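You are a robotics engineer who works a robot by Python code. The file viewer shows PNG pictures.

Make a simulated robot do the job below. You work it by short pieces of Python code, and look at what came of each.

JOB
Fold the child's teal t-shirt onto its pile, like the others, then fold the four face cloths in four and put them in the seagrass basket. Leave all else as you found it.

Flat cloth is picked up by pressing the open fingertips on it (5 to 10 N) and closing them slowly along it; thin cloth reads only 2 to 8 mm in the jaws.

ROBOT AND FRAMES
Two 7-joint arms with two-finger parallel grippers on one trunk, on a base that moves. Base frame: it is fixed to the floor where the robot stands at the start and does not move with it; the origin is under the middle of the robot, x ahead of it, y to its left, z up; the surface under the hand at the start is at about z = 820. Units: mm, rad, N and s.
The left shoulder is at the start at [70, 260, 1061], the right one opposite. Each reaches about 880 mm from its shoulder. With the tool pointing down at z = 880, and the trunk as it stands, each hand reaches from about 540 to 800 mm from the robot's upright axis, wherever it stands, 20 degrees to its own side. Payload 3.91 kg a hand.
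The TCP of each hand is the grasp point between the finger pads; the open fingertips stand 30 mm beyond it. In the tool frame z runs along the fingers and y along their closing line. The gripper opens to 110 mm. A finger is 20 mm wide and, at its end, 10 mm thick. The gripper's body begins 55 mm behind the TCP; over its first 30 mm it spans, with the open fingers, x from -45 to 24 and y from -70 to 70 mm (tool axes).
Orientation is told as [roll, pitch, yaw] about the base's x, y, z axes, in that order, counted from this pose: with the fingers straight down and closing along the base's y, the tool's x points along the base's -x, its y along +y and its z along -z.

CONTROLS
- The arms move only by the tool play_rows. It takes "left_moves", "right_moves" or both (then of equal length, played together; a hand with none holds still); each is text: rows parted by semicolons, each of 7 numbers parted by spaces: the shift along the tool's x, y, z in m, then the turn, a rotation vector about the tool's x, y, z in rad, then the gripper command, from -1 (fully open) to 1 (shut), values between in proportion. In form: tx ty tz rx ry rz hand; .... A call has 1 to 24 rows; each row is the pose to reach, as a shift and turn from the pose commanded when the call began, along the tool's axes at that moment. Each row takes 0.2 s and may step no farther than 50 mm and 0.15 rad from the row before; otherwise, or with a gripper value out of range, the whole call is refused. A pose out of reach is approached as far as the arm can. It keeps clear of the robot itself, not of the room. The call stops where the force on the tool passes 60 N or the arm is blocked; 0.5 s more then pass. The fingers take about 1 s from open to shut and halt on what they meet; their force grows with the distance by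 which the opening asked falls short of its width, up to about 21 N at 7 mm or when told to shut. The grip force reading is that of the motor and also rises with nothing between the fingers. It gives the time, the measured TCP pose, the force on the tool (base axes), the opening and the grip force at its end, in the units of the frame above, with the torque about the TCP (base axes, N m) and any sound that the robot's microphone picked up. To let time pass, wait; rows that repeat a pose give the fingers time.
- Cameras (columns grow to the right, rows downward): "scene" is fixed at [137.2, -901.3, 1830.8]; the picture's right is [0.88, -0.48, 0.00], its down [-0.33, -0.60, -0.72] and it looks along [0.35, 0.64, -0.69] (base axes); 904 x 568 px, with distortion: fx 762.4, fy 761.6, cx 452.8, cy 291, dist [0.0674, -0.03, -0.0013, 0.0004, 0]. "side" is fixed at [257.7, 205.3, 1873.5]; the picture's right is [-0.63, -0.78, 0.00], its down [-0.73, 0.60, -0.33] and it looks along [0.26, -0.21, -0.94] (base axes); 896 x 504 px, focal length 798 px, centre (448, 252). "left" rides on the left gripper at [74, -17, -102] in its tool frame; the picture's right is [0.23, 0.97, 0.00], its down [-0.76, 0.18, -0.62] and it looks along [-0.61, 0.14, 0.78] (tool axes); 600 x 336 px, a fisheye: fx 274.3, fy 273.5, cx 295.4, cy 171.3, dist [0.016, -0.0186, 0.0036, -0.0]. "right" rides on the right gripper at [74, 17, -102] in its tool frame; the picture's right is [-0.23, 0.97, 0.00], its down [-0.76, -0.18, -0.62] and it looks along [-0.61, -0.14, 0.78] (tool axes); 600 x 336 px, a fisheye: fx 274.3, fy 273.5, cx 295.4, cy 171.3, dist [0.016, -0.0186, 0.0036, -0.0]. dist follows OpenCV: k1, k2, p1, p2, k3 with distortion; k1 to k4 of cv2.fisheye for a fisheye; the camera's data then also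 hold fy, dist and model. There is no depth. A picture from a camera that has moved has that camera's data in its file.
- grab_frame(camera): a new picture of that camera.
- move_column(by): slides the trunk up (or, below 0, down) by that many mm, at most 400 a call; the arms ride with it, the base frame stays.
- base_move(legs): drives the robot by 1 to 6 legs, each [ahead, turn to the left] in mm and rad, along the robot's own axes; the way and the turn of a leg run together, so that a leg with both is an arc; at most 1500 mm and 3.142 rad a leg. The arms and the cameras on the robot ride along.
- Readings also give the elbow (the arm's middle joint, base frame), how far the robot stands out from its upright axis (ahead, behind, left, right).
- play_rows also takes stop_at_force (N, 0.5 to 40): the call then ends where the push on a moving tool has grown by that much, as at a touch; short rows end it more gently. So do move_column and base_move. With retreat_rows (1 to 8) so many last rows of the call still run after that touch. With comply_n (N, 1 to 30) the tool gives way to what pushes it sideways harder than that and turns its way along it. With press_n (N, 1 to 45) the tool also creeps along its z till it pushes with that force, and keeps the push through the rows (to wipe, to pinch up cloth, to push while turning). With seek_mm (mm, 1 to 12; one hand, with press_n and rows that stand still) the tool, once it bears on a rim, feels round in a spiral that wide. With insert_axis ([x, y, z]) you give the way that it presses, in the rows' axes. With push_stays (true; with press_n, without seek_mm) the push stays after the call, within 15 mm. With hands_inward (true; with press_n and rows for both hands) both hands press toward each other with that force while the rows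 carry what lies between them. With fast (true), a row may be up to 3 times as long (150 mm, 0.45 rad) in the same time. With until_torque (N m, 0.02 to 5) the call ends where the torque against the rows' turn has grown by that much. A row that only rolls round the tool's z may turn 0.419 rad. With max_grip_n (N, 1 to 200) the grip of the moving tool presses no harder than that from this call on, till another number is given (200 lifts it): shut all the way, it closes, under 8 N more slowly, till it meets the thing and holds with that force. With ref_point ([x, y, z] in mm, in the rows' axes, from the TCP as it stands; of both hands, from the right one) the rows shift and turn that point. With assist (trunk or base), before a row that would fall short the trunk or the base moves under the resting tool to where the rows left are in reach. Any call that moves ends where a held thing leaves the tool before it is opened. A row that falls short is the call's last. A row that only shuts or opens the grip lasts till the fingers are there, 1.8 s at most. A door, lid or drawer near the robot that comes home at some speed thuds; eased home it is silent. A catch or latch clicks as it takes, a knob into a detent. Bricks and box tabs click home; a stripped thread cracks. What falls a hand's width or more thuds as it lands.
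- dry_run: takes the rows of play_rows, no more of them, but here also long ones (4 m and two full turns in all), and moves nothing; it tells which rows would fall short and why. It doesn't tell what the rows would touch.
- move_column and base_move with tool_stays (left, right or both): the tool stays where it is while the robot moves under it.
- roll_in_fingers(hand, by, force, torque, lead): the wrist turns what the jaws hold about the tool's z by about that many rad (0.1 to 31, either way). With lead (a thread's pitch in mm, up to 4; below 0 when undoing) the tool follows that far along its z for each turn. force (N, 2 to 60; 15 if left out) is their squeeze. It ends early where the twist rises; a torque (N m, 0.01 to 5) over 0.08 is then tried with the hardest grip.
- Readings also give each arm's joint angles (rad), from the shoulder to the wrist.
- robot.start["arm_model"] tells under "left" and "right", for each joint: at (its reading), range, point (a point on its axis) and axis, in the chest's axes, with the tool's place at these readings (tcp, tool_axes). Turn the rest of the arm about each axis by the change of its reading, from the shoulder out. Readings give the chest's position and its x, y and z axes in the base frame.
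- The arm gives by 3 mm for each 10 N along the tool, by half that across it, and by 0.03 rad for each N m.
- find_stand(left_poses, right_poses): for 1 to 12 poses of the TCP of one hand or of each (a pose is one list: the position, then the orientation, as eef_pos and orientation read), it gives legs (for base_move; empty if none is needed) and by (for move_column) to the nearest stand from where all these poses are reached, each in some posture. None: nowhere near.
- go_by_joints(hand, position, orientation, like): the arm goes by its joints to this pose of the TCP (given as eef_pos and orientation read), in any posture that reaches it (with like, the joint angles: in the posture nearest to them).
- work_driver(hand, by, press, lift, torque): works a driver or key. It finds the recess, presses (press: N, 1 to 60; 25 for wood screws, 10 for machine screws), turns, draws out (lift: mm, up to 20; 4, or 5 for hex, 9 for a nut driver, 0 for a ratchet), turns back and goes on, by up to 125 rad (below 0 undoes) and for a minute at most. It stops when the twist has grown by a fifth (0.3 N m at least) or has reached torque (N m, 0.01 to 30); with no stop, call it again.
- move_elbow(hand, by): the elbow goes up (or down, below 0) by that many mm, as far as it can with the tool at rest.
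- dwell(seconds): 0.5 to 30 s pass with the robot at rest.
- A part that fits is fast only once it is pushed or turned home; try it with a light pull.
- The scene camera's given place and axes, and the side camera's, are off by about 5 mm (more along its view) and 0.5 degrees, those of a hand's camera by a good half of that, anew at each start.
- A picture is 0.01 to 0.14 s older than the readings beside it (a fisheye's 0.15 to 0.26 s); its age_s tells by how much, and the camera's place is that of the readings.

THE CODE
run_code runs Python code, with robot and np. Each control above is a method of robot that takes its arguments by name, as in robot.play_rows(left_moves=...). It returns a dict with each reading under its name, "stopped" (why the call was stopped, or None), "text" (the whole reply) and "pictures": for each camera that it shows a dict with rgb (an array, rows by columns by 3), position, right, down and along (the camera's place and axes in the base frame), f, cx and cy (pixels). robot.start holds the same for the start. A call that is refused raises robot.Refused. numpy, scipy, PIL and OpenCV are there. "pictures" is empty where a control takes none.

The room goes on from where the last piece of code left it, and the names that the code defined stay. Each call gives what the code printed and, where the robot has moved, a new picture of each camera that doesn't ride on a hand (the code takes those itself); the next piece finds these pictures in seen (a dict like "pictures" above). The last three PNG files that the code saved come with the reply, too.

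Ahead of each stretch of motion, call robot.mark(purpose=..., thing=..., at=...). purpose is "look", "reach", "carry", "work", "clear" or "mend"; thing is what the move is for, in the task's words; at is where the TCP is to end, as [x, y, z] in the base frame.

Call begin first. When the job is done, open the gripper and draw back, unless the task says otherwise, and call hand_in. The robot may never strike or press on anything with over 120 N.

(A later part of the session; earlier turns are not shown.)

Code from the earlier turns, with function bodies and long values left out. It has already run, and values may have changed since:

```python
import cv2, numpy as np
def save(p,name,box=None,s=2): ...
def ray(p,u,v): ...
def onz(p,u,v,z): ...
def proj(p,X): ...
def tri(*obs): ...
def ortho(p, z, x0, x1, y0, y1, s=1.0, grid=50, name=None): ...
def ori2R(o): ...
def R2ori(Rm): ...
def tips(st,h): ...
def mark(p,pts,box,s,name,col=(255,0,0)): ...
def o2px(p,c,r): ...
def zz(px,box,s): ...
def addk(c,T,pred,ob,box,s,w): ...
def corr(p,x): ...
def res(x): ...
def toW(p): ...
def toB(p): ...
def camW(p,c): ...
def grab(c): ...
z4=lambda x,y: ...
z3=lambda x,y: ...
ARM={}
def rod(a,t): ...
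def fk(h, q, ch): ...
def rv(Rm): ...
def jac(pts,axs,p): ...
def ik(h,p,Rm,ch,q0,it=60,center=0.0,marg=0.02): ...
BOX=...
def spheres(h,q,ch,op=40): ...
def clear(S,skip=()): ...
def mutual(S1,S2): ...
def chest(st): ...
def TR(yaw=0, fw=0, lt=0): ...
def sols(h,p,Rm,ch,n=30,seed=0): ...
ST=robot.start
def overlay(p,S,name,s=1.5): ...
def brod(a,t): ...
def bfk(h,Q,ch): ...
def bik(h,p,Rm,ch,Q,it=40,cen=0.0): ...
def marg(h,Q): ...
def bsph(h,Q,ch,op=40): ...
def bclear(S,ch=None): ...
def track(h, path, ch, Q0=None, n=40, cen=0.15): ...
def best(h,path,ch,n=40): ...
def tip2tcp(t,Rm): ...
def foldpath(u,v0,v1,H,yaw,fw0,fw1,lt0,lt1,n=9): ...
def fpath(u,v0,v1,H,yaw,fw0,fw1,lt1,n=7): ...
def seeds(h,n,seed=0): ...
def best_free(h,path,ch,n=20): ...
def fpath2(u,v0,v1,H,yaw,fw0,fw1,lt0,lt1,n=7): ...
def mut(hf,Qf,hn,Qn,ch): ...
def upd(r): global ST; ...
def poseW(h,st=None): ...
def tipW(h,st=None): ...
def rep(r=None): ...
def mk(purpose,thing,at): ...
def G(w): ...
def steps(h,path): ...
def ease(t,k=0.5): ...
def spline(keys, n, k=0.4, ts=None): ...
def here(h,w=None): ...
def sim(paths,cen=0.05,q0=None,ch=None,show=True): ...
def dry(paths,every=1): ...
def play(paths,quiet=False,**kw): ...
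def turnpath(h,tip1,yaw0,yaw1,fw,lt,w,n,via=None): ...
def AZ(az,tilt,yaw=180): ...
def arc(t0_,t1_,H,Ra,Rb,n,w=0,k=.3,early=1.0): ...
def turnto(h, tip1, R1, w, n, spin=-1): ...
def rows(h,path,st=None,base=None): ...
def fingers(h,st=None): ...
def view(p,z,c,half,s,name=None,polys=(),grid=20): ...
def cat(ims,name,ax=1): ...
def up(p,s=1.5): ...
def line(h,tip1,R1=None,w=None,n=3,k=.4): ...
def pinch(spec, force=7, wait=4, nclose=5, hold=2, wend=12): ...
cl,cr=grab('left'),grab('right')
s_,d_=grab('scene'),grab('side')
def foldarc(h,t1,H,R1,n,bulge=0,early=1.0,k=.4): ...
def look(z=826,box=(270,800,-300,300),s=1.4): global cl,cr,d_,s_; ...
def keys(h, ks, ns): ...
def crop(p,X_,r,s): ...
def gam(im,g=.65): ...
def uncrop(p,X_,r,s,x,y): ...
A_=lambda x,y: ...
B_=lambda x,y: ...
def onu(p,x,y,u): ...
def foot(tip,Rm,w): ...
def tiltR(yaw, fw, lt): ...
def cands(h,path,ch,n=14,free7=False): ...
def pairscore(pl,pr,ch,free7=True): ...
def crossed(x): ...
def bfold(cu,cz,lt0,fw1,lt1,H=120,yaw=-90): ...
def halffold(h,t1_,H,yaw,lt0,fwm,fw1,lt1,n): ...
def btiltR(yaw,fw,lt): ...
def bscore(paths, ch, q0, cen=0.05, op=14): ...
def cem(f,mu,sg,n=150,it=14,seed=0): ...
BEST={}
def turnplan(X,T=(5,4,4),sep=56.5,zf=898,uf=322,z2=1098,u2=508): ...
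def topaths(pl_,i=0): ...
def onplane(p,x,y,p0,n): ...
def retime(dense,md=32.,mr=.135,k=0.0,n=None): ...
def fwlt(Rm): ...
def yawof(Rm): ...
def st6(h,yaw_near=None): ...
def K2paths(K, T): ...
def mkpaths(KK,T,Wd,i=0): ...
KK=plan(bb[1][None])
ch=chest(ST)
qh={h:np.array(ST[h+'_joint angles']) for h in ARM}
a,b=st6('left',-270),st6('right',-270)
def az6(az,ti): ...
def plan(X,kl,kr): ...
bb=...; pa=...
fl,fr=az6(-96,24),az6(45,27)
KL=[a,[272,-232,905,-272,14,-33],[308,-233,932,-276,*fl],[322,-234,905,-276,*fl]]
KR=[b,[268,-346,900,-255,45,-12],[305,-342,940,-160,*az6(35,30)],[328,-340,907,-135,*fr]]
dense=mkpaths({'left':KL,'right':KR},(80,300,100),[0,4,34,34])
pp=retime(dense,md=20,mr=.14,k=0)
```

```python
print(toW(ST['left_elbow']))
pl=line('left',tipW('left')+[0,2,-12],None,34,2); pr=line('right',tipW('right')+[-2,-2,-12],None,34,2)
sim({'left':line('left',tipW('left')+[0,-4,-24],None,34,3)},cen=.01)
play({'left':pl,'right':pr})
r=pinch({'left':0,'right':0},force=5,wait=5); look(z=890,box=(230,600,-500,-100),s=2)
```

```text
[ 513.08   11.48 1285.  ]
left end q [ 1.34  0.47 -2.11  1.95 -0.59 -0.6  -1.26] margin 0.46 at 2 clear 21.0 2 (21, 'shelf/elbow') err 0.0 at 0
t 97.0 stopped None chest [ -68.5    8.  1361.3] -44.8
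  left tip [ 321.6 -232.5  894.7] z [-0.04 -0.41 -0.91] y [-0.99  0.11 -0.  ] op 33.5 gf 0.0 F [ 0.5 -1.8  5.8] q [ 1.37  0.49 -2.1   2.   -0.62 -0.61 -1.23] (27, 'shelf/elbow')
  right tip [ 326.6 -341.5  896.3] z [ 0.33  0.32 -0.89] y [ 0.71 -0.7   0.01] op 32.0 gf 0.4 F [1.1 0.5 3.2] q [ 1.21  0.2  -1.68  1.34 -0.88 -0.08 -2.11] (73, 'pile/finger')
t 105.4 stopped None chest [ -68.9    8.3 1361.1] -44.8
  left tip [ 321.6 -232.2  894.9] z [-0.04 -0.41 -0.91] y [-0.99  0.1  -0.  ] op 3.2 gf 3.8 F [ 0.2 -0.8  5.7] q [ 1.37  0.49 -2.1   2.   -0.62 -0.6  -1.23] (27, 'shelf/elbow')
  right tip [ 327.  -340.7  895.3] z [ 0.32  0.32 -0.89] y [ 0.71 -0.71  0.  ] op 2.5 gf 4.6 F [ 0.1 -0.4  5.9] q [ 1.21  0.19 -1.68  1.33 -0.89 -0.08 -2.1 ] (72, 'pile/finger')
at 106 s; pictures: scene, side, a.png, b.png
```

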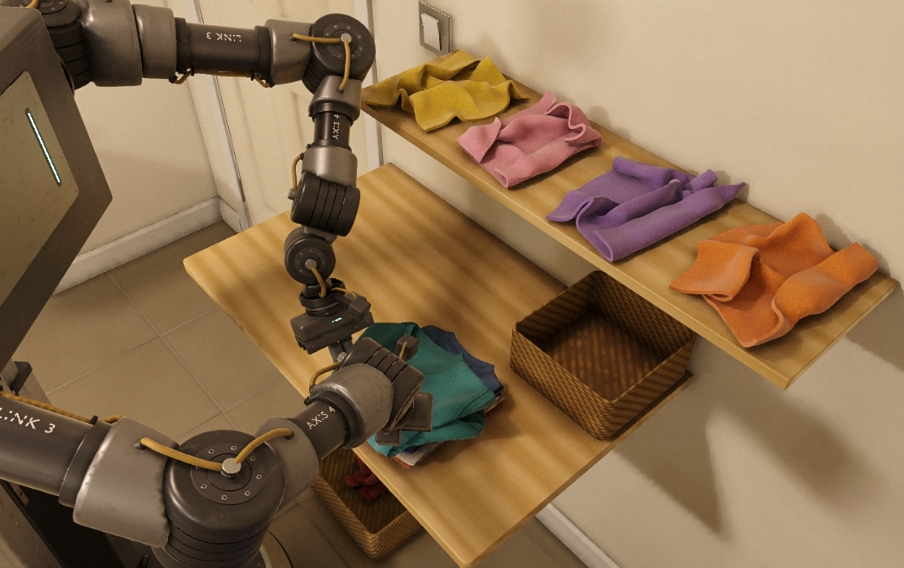

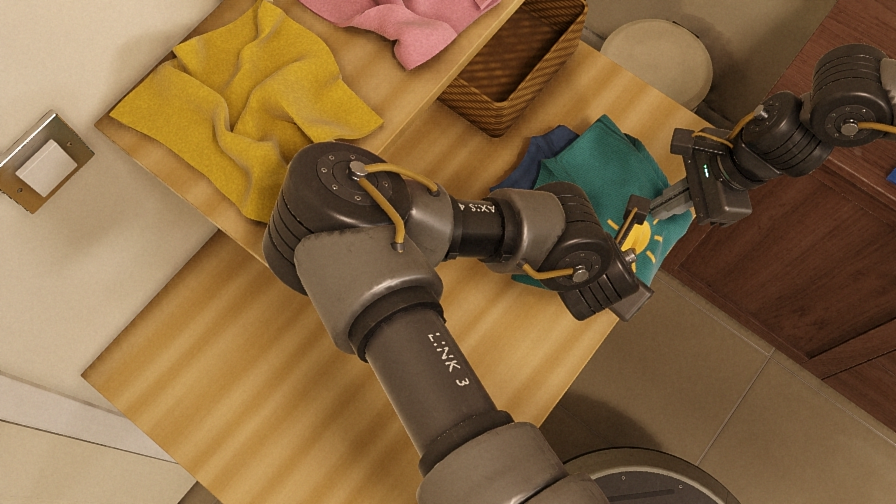

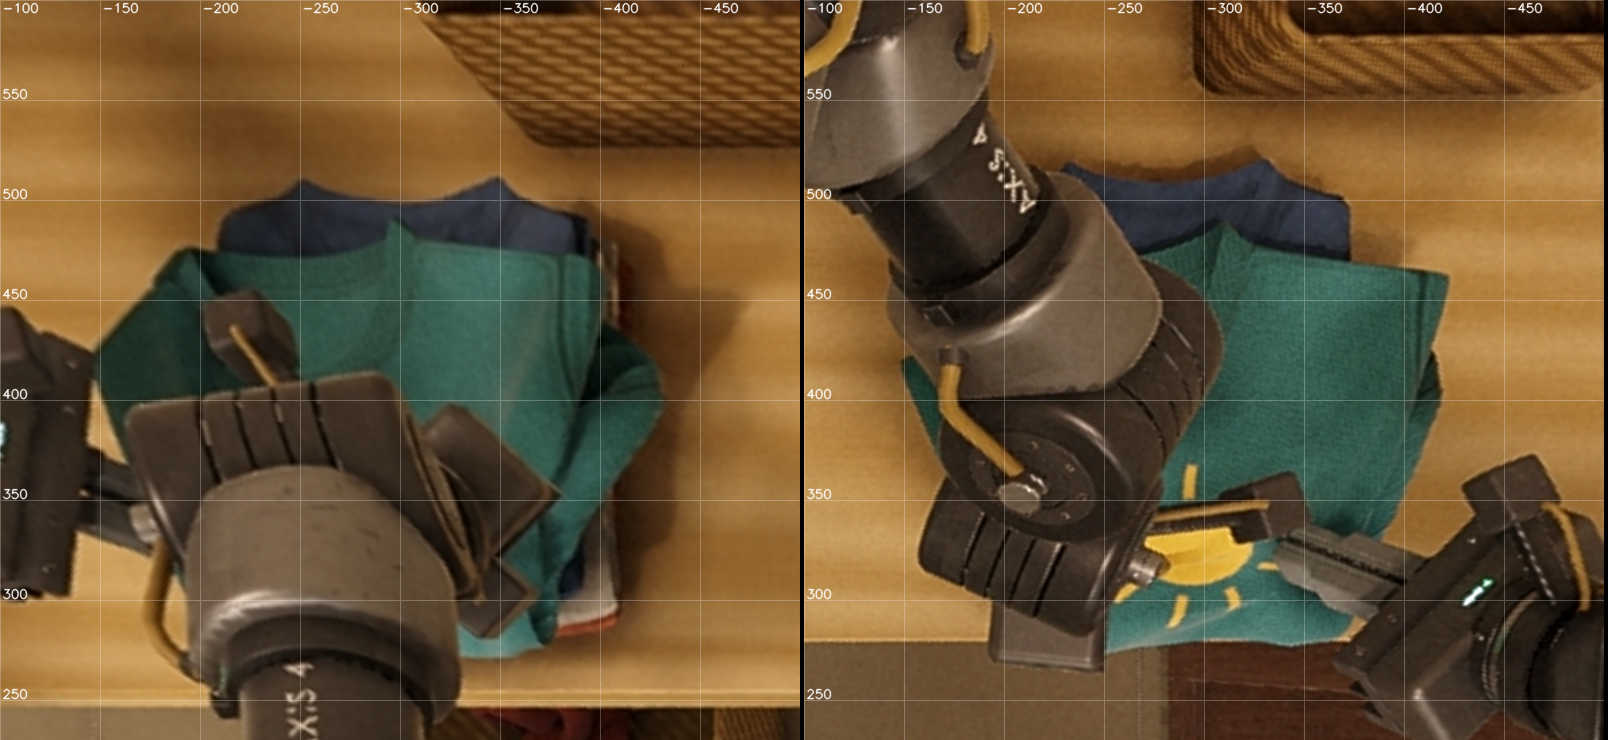

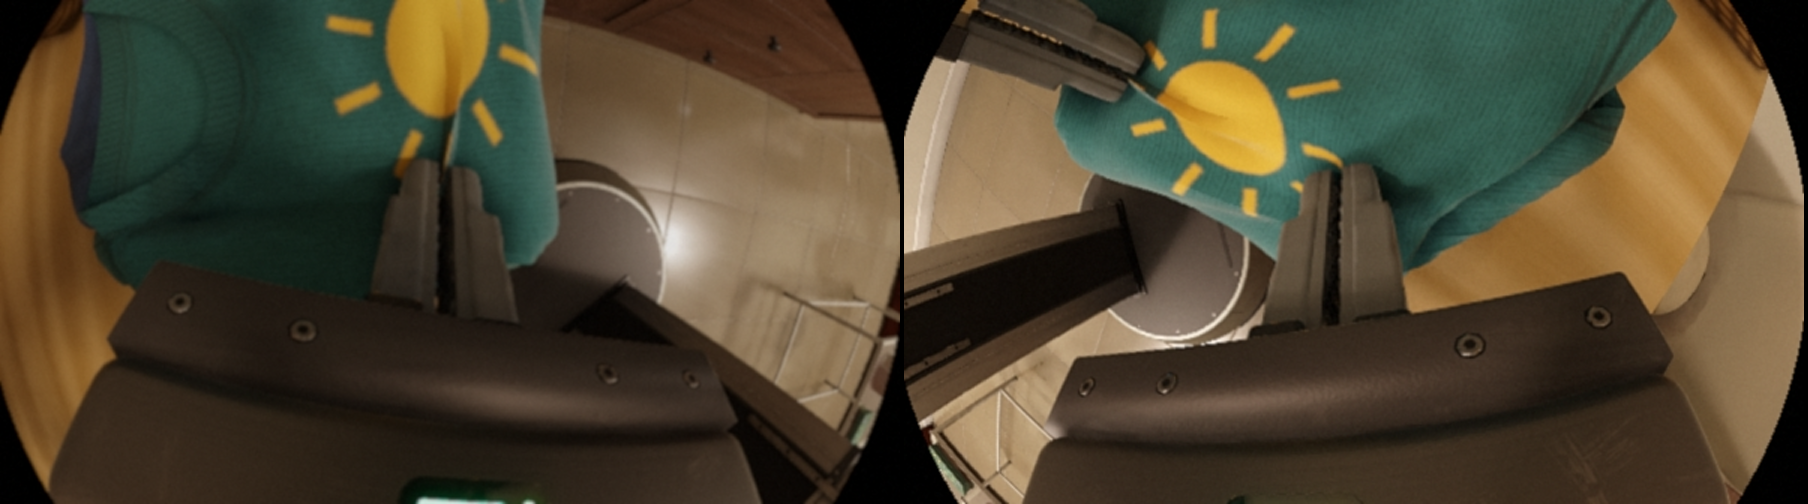

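```python
ch=chest(ST); qh={h:np.array(ST[h+'_joint angles']) for h in ARM}
a,b=st6('left',-276),st6('right',-135); print(a,b)
KL=[a,[335,-232,1000,-276,0,-24],[345,-232,1178,-276,4,-22]]; KR=[b,[338,-341,1000,-135,28,24],[350,-341,1178,-135,36,28]]
plift=mkpaths({'left':KL,'right':KR},(6,8),[0,0,0]); q=sim(plift,cen=.01); dry(plift); qh={h:q[h][-1] for h in q}
BOX['switch']=((780,85,1220),(796,200,1330)); BOX['yellow']=((590,-140,1181),(796,50,1235))
def moved(k,ch_a,ch_b):
    d=ch_b[3]-ch_a[3]; Rz=rod((0,0,1),d); p=Rz@(np.array(k[:3])-ch_a[:3])+ch_b[:3]; t=Rz[:2,:2]@np.tan(np.radians(k[4:6]))
    return np.r_[p,k[3]+np.degrees(d),np.degrees(np.arctan(t))]
def plan(X,ch2,vc,uh=730):
    N=len(X); KL=np.zeros((N,4,6)); KR=np.zeros((N,4,6)); KL[:,0]=moved(np.array(KLl),ch,ch2); KR[:,0]=moved(np.array(KRl),ch,ch2)
    for K,o,s,y in((KL,0,1,-276),(KR,6,-1,-135)):
        K[:,1,:3]=[uh,vc+s*54,1105]; K[:,2,:3]=[570,vc+s*54,975]; K[:,3,:3]=[420,vc+s*54,845]
        K[:,1:,3]=y+X[:,12+(s<0),None]
        for j in range(3): K[:,j+1,4:]=X[:,o+2*j:o+2*j+2]
    return {'left':KL,'right':KR}
KLl,KRl=KL[-1],KR[-1]
for bv,vc in((175,180),(175,160),(140,170)):
    ch2=np.array([-65,bv,1361,0.])
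    def f(Xs):
        s,_=bscore(K2paths(plan(Xs,ch2,vc),(6,3,3)),ch2,qh,op=14,cen=.01)
        return np.minimum(s,.35).min(1)+.1*np.minimum(s,.5).mean(1)-np.abs(Xs[:,12:]).sum(1)/600-np.maximum(np.abs(Xs[:,:12])-55,0).sum(1)/100,s
    bb=cem(f,[45,-35,40,-30,20,-25,45,0,45,20,25,25,0,0],[8]*14,it=16); print(bv,vc,bb); BEST[bv,vc]=bb
```

```text
[ 321.63 -232.19  894.88 -275.96   -2.58  -24.3 ] [ 327.05 -340.67  895.27 -135.11   19.91   19.7 ]
left end q [ 2.1   0.48 -1.91  2.32 -1.05 -0.08 -0.63] margin 0.19 at 12 clear 37.0 0 (37, 'shelf/elbow') err 0.0 at 10
right end q [ 1.55  0.36 -1.38  1.74 -1.02  0.03 -1.75] margin 0.45 at 13 clear 95.0 0 (88, 'pile/finger') err 0.0 at 0
 mutual (51, 'cam/cam')
dry: every row is in reach
175 180 (np.float64(0.24325040238700224), array([ 42.84, -54.42,  22.6 , -42.95,   9.44, -28.43,  46.58, -24.02,  31.18,  -9.29,  31.33,  38.07,   1.29,   0.36]), array([0.93, 0.47, 0.23, 0.21, 0.22]))
175 160 (np.float64(0.13354137332871185), array([ 41.99, -53.82,  25.1 , -36.62,  24.58, -25.1 ,  48.46, -31.3 ,  29.66,  -9.77,  27.93,  40.26,   4.75,   1.4 ]), array([0.87, 0.47, 0.16, 0.12, 0.12]))
140 170 (np.float64(0.149258578702789), array([ 43.04, -54.33,  31.9 , -39.73,  24.  , -31.19,  52.59, -26.46,  31.3 ,  -8.6 ,  37.9 ,  36.75,   0.46,   1.34]), array([0.89, 0.48, 0.17, 0.12, 0.12]))
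at 106 s; pictures: scene, side
```

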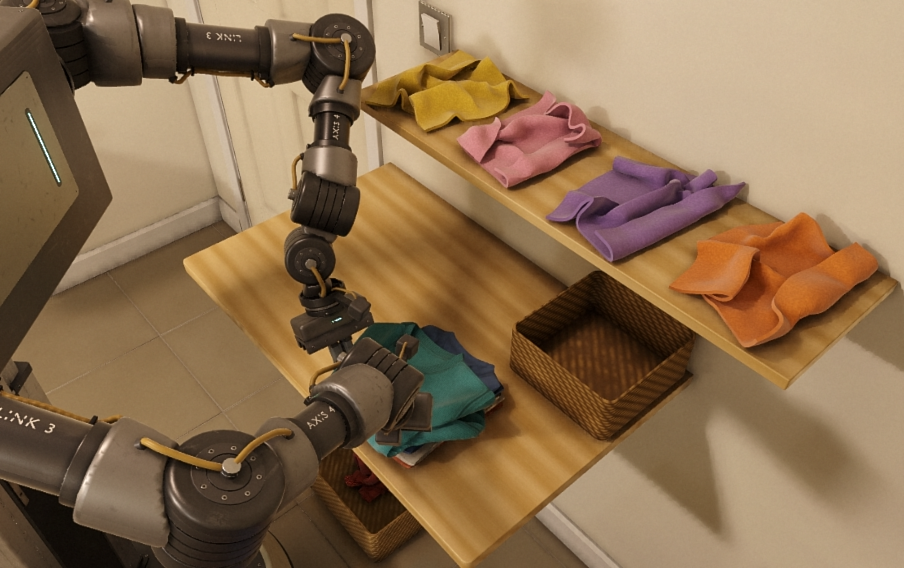

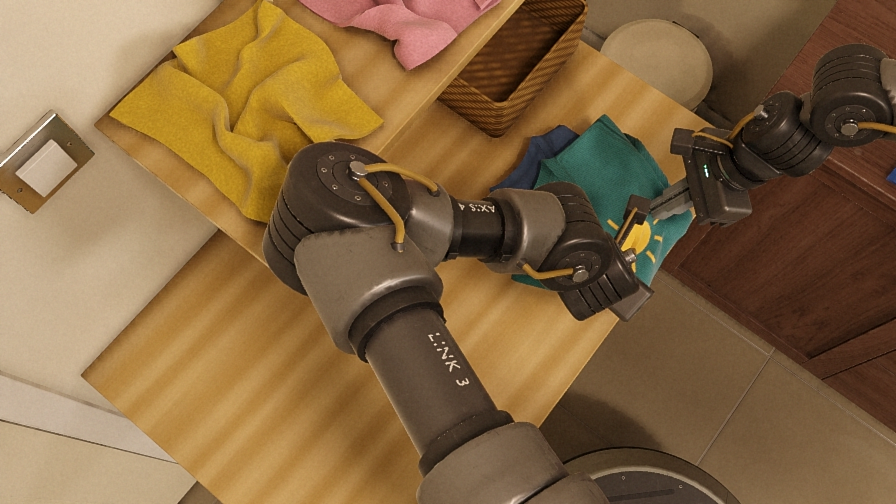

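```python
mk('mend','teal t-shirt',[340,-290,1200])
r=play(plift)
def hangpics(c,r=150,s=2.8):
    global s_,d_,cl,cr
    s_,d_,cl,cr=grab('scene'),grab('side'),grab('left'),grab('right')
    cat([gam(crop(s_,c,r,s)),gam(crop(d_,c,r,s))],'a.png'); cat([up(cl),up(cr)],'b.png')
hangpics([350,-290,1030])
```

```text
t 109.5 stopped None chest [ -67.8    7.6 1360.1] -44.8
  left tip [ 345.5 -232.8 1175.6] z [ 0.07 -0.37 -0.93] y [-0.99  0.08 -0.1 ] op 2.7 gf 2.4 F [ 0.2 -0.6  0.1] q [ 2.09  0.48 -1.9   2.32 -1.06 -0.08 -0.62] (168, 'shelf/body')
  right tip [ 349.1 -341.2 1175.3] z [ 0.53  0.4  -0.74] y [ 0.68 -0.73  0.1 ] op 2.3 gf 4.2 F [ 0.3 -0.3 -0.6] q [ 1.54  0.37 -1.37  1.74 -1.03  0.03 -1.76] (221, 'shelf/body')
at 111 s; pictures: scene, side, a.png, b.png
```

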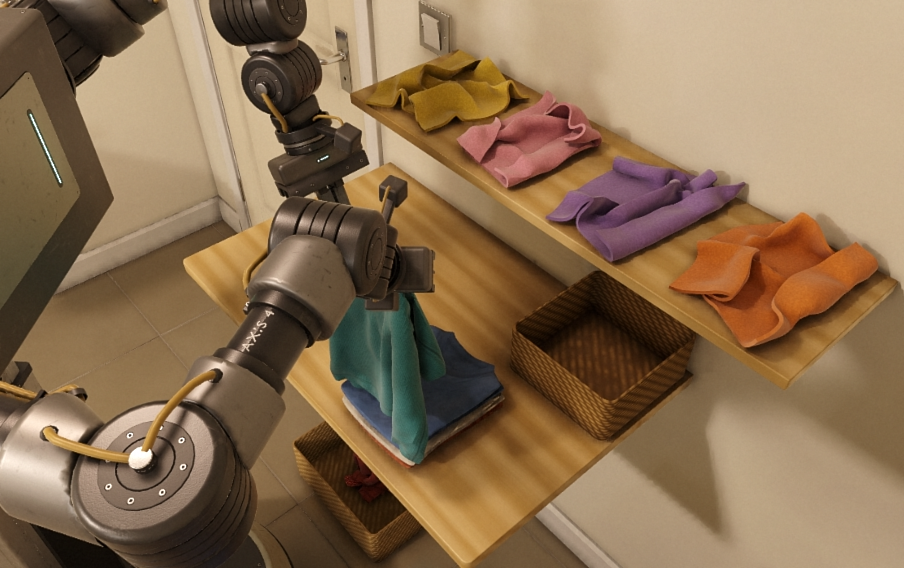

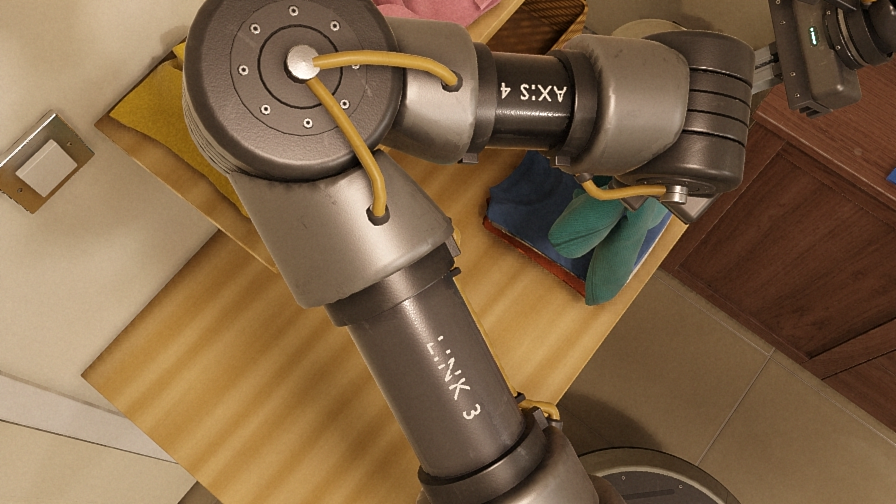

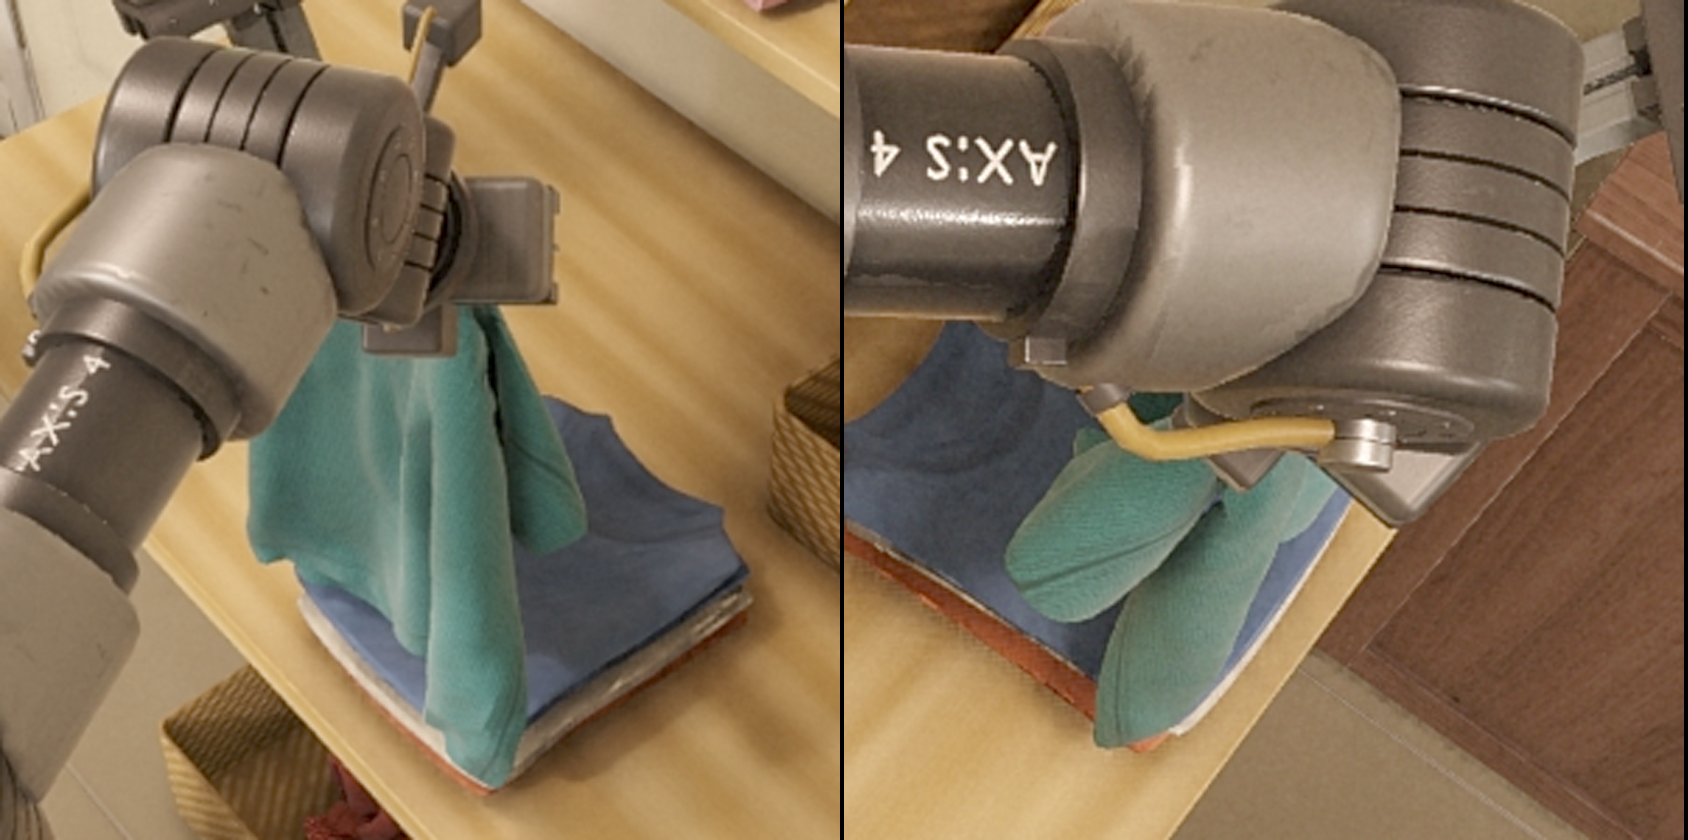

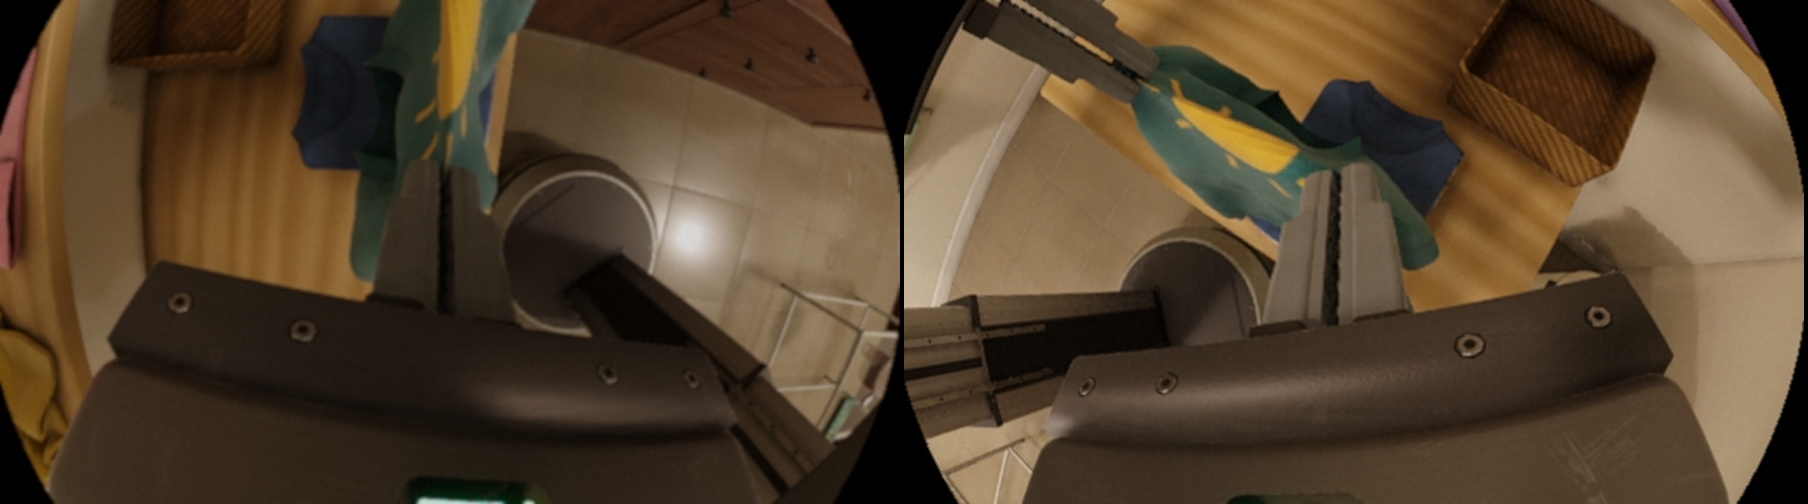

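```python
import inspect
rep()
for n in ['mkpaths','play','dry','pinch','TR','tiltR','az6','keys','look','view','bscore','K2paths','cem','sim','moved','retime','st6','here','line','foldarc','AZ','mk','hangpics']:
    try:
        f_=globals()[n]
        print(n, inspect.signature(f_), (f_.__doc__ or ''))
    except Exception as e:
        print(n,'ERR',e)
print(BOX)
sc=grab('scene'); sd=grab('side')
from PIL import Image
Image.fromarray(sc['rgb']).resize((1356,852),Image.LANCZOS).save('a.png')
Image.fromarray(sd['rgb']).resize((1344,756),Image.LANCZOS).save('b.png')
```

```text
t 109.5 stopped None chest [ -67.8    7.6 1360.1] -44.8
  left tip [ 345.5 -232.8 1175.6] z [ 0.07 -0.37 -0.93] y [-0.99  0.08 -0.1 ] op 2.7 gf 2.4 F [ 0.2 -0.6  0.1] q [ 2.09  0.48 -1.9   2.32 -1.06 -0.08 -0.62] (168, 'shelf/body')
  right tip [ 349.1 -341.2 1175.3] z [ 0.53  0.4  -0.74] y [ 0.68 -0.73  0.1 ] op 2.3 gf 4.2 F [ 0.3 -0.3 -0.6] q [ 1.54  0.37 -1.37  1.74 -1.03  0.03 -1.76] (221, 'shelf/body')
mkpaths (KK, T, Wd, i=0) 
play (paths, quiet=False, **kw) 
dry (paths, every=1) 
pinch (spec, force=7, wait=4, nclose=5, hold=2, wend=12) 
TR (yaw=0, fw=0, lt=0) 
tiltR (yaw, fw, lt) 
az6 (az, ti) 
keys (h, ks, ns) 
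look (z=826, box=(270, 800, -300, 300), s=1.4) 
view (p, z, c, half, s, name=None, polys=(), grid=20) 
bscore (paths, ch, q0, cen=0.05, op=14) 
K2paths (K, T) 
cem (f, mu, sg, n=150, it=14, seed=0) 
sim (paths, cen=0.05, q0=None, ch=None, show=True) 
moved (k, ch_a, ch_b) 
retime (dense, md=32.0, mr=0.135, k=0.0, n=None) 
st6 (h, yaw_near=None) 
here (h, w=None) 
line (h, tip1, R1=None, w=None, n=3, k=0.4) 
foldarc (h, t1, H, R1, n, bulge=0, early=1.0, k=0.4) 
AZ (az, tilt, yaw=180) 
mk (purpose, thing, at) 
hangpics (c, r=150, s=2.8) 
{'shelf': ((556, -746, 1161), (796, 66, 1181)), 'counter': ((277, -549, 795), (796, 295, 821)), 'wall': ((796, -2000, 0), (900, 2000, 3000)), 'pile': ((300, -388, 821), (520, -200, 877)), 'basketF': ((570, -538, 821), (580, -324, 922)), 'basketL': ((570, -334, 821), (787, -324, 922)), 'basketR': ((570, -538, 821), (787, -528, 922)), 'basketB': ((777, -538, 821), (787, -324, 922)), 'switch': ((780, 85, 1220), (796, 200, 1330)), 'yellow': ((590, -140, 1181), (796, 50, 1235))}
at 112 s; pictures: a.png, b.png
```

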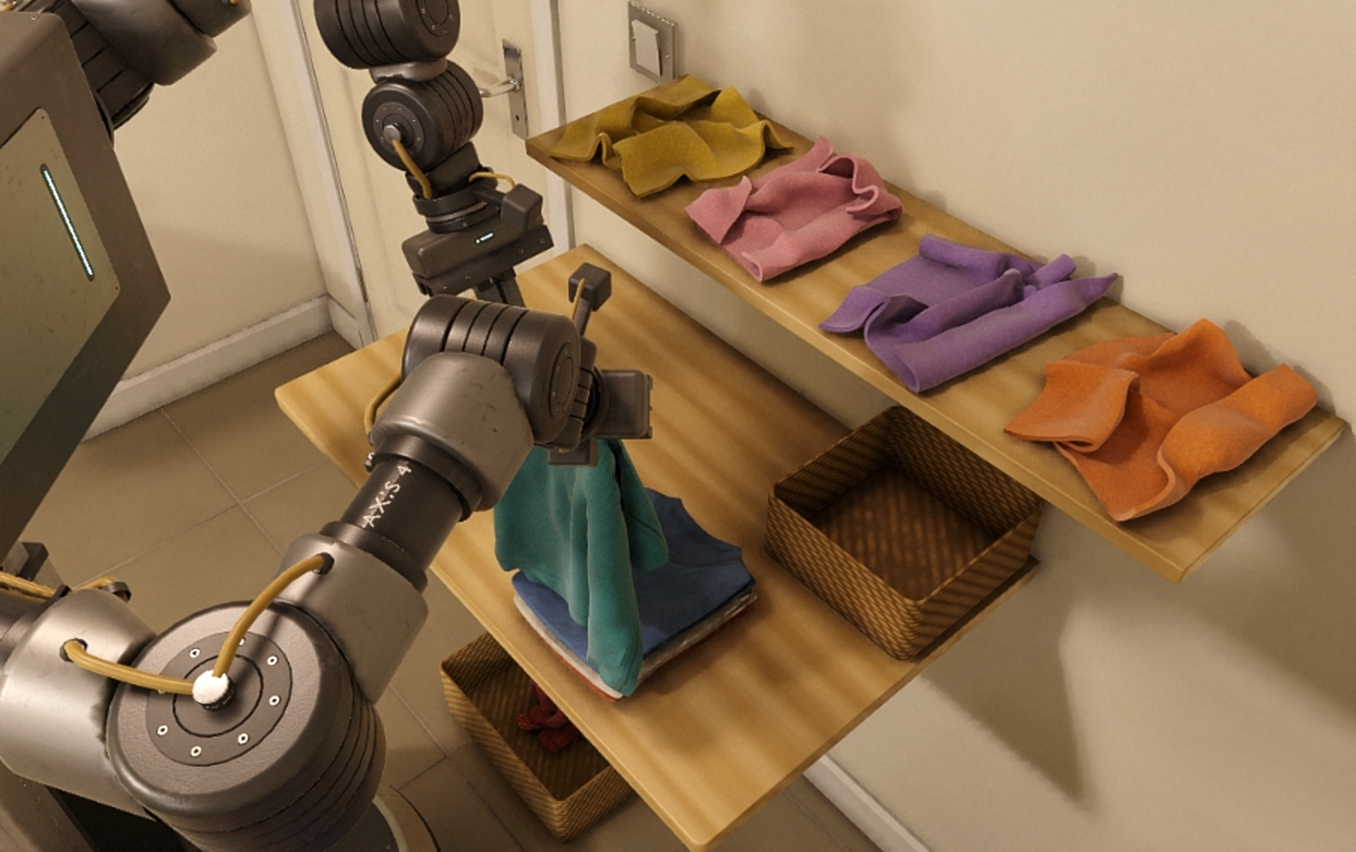

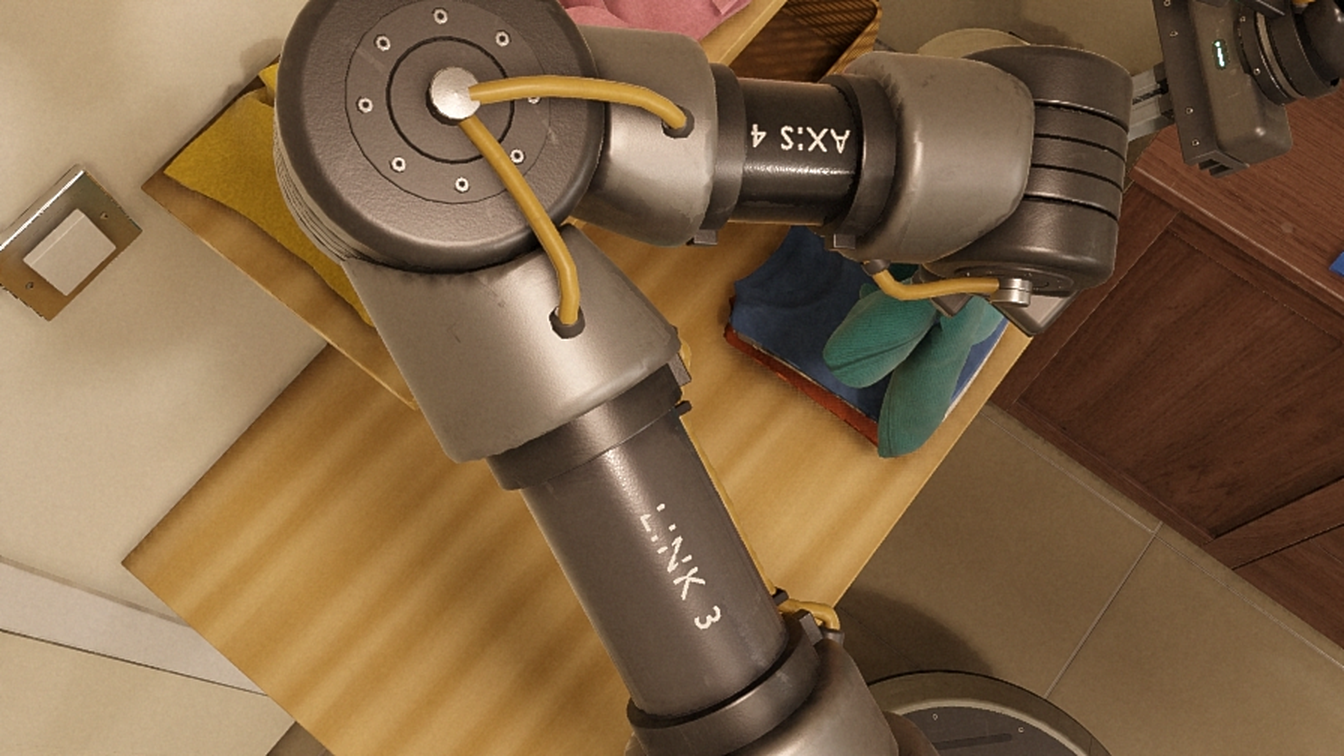

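```python
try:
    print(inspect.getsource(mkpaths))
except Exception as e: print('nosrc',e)
import dis
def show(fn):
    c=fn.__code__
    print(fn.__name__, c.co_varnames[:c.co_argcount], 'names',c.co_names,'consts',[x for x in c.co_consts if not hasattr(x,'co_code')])
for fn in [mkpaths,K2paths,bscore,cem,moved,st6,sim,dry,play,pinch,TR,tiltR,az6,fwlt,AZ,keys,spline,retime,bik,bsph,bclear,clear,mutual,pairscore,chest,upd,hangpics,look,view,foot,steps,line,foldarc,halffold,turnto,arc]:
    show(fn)
print(st6('left'),st6('right'))
print(chest(ST))
am=robot.start['arm_model']
for h in ['left','right']:
    print(h,am[h])
```

```text
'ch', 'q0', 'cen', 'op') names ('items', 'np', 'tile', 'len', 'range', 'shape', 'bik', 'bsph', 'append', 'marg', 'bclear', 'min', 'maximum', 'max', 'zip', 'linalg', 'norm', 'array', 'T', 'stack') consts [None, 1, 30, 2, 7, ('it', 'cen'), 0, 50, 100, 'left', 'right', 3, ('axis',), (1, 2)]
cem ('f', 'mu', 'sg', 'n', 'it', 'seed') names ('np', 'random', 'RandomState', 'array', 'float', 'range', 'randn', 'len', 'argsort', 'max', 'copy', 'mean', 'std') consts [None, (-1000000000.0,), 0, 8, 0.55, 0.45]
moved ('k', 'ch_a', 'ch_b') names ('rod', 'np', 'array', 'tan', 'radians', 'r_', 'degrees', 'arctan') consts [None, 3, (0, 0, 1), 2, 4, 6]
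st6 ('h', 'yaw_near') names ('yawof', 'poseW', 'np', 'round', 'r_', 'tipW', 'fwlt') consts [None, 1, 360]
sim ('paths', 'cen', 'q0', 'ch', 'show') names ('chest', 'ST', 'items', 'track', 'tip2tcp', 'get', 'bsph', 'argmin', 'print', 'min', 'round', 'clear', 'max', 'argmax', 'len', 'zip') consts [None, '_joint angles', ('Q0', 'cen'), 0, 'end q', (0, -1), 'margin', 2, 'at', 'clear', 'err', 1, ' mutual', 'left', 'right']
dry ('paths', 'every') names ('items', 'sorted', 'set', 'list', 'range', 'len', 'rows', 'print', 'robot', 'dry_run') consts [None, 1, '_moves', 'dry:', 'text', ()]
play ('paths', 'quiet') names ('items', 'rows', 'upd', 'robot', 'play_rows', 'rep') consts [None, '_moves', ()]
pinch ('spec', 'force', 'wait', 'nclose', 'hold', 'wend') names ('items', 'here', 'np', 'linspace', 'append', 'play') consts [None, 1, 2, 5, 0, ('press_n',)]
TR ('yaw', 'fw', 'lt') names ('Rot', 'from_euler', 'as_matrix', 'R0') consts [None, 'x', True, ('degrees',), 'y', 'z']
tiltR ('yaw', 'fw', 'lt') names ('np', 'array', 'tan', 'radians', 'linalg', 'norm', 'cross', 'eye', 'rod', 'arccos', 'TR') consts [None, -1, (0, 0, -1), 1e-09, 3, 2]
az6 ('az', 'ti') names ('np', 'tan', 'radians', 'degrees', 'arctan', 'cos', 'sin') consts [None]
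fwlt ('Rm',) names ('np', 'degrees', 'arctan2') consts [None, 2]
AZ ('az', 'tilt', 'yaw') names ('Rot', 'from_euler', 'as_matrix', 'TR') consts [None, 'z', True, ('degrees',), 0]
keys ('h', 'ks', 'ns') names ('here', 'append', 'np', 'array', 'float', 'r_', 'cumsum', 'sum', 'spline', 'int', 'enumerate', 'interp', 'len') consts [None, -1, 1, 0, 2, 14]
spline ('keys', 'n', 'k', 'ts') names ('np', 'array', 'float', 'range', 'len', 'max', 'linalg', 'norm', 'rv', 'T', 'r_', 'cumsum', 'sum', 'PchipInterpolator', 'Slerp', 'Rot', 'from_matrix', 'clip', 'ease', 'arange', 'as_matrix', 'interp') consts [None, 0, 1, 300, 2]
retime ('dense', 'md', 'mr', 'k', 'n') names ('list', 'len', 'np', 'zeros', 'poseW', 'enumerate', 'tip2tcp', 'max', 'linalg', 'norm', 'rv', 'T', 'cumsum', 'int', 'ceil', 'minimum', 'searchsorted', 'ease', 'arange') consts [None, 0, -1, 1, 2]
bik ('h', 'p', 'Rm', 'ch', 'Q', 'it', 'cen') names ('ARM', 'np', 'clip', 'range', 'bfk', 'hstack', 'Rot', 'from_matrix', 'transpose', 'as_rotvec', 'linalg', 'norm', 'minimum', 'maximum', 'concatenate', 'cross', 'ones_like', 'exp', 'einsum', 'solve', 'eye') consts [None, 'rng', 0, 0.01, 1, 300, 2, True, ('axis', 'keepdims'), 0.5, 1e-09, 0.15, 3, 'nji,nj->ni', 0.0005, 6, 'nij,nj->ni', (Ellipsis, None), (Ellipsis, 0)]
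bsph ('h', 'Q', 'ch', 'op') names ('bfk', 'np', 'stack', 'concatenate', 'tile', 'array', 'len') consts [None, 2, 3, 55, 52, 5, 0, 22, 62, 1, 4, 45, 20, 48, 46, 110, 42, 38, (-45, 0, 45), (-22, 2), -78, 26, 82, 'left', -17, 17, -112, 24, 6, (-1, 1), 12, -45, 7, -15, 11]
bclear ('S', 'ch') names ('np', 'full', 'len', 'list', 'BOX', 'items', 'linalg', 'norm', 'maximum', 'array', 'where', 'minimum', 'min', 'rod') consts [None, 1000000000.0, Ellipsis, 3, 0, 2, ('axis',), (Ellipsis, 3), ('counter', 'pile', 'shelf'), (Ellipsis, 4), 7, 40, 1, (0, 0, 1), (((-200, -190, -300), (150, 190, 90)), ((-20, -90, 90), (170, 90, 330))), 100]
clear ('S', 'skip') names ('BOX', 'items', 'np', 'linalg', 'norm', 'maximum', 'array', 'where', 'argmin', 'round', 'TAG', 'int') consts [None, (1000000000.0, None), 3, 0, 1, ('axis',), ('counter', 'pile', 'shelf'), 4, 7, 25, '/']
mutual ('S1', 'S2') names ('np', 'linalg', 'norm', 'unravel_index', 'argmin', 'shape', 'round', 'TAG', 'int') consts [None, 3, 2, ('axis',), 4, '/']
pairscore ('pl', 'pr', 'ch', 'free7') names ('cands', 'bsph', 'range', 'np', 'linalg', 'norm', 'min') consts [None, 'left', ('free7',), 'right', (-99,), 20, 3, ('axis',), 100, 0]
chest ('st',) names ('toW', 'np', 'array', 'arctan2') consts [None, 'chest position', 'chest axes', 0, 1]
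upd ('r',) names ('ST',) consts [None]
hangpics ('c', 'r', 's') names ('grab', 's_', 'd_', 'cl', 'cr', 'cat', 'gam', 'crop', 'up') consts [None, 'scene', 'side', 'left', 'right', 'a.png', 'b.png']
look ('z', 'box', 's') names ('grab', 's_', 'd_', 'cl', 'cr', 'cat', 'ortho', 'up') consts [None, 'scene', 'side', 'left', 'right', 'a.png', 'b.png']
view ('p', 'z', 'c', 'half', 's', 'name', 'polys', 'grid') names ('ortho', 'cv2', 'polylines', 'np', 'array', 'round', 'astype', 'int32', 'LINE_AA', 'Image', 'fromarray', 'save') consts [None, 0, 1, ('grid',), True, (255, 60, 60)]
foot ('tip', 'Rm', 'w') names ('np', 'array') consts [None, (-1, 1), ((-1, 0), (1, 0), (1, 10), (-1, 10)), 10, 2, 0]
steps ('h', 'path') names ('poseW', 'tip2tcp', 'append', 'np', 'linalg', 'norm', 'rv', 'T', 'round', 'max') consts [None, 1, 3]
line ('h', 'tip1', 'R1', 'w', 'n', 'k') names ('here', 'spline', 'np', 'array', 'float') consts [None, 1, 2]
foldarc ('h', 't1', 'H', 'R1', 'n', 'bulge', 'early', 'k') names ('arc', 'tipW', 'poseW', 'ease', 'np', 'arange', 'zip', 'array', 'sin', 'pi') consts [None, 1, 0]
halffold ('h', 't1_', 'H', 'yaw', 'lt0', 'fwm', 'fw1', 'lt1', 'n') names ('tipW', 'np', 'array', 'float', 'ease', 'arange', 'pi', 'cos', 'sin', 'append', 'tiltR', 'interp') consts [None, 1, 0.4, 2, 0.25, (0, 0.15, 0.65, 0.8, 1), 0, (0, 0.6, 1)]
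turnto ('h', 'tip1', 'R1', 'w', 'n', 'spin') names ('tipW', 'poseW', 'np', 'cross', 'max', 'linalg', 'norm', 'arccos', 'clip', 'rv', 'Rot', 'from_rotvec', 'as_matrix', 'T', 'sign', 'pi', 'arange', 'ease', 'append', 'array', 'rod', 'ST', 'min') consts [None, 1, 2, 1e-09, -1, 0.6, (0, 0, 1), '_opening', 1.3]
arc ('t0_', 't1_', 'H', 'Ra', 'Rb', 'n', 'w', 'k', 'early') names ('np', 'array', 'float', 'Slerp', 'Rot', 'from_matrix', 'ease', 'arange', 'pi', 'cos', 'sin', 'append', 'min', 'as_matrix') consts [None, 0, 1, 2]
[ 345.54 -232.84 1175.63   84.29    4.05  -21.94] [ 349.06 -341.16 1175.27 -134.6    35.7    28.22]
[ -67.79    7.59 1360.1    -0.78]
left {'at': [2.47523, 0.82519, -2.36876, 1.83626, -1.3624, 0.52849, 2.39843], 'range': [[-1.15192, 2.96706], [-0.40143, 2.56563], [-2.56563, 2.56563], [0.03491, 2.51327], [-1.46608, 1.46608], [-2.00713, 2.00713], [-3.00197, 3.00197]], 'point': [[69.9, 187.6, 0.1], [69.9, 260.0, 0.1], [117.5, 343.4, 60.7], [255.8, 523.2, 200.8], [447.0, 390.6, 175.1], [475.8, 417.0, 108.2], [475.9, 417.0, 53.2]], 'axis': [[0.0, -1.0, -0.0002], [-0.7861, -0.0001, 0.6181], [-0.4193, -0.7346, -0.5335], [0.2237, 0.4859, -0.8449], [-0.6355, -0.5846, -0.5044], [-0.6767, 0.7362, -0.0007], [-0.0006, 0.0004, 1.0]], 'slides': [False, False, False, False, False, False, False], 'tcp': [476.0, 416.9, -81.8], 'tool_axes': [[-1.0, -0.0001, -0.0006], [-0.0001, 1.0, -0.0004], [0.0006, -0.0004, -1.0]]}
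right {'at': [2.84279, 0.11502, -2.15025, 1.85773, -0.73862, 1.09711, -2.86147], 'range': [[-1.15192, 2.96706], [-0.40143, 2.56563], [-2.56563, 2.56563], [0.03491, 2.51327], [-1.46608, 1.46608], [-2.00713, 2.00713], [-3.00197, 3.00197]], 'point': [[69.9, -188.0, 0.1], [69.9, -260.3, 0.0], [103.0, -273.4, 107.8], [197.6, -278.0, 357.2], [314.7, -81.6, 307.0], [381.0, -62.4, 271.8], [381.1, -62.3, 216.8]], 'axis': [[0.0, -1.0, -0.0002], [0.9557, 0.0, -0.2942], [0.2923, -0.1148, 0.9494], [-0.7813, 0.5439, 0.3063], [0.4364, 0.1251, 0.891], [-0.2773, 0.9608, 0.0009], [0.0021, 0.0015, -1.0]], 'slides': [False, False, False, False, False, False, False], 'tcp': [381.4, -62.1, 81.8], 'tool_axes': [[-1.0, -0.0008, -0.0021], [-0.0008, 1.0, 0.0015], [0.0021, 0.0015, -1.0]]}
at 112 s; pictures: none, as the robot has not moved
```

```python
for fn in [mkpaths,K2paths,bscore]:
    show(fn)
dis.dis(K2paths)
hangpics((347,-287,1030),r=190,s=2.4)
```

```text
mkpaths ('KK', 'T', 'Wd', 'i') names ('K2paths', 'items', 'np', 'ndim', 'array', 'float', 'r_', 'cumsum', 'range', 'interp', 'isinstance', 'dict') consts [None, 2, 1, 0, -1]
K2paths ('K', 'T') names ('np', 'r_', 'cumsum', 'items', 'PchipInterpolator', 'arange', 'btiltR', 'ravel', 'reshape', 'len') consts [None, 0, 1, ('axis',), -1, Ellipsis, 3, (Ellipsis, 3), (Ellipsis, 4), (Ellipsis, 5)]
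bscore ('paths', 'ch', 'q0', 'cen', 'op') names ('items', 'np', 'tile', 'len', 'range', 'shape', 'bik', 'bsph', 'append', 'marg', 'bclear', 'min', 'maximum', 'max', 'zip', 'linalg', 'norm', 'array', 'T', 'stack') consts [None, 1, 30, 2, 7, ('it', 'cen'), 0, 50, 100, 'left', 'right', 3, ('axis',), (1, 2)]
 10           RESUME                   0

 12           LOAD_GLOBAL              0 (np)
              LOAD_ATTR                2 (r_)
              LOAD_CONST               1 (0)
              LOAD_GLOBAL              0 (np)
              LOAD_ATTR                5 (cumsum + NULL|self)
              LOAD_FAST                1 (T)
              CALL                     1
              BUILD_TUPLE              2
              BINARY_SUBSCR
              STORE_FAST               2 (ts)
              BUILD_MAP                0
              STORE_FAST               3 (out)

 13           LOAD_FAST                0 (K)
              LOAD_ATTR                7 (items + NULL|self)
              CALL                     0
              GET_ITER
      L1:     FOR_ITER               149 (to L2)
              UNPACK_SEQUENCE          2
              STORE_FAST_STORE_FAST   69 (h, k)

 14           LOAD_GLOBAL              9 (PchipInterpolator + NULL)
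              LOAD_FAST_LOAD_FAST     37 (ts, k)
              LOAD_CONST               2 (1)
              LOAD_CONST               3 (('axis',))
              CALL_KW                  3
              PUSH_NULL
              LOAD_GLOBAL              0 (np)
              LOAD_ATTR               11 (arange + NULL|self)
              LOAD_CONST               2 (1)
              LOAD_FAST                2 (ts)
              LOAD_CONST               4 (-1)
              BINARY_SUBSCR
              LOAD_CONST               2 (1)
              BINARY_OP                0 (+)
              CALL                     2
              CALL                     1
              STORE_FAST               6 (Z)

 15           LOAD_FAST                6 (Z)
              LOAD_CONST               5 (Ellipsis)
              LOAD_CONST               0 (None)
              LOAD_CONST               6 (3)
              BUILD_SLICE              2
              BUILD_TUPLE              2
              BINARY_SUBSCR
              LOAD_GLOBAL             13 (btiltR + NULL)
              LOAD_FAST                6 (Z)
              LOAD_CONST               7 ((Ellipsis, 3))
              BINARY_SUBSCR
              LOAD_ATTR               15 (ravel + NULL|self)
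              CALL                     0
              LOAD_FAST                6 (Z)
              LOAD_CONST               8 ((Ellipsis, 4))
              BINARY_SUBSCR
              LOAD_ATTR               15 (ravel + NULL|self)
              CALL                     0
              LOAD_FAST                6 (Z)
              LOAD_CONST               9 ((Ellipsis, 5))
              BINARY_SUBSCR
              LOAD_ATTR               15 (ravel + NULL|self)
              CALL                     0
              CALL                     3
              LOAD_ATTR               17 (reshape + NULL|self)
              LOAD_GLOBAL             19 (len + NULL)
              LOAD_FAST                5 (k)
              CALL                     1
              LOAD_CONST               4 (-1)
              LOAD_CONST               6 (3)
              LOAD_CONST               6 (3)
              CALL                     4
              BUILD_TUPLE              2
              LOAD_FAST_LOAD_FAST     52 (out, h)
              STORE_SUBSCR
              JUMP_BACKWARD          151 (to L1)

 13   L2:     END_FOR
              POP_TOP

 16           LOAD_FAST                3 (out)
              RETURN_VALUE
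at 112 s; pictures: a.png, b.png
```

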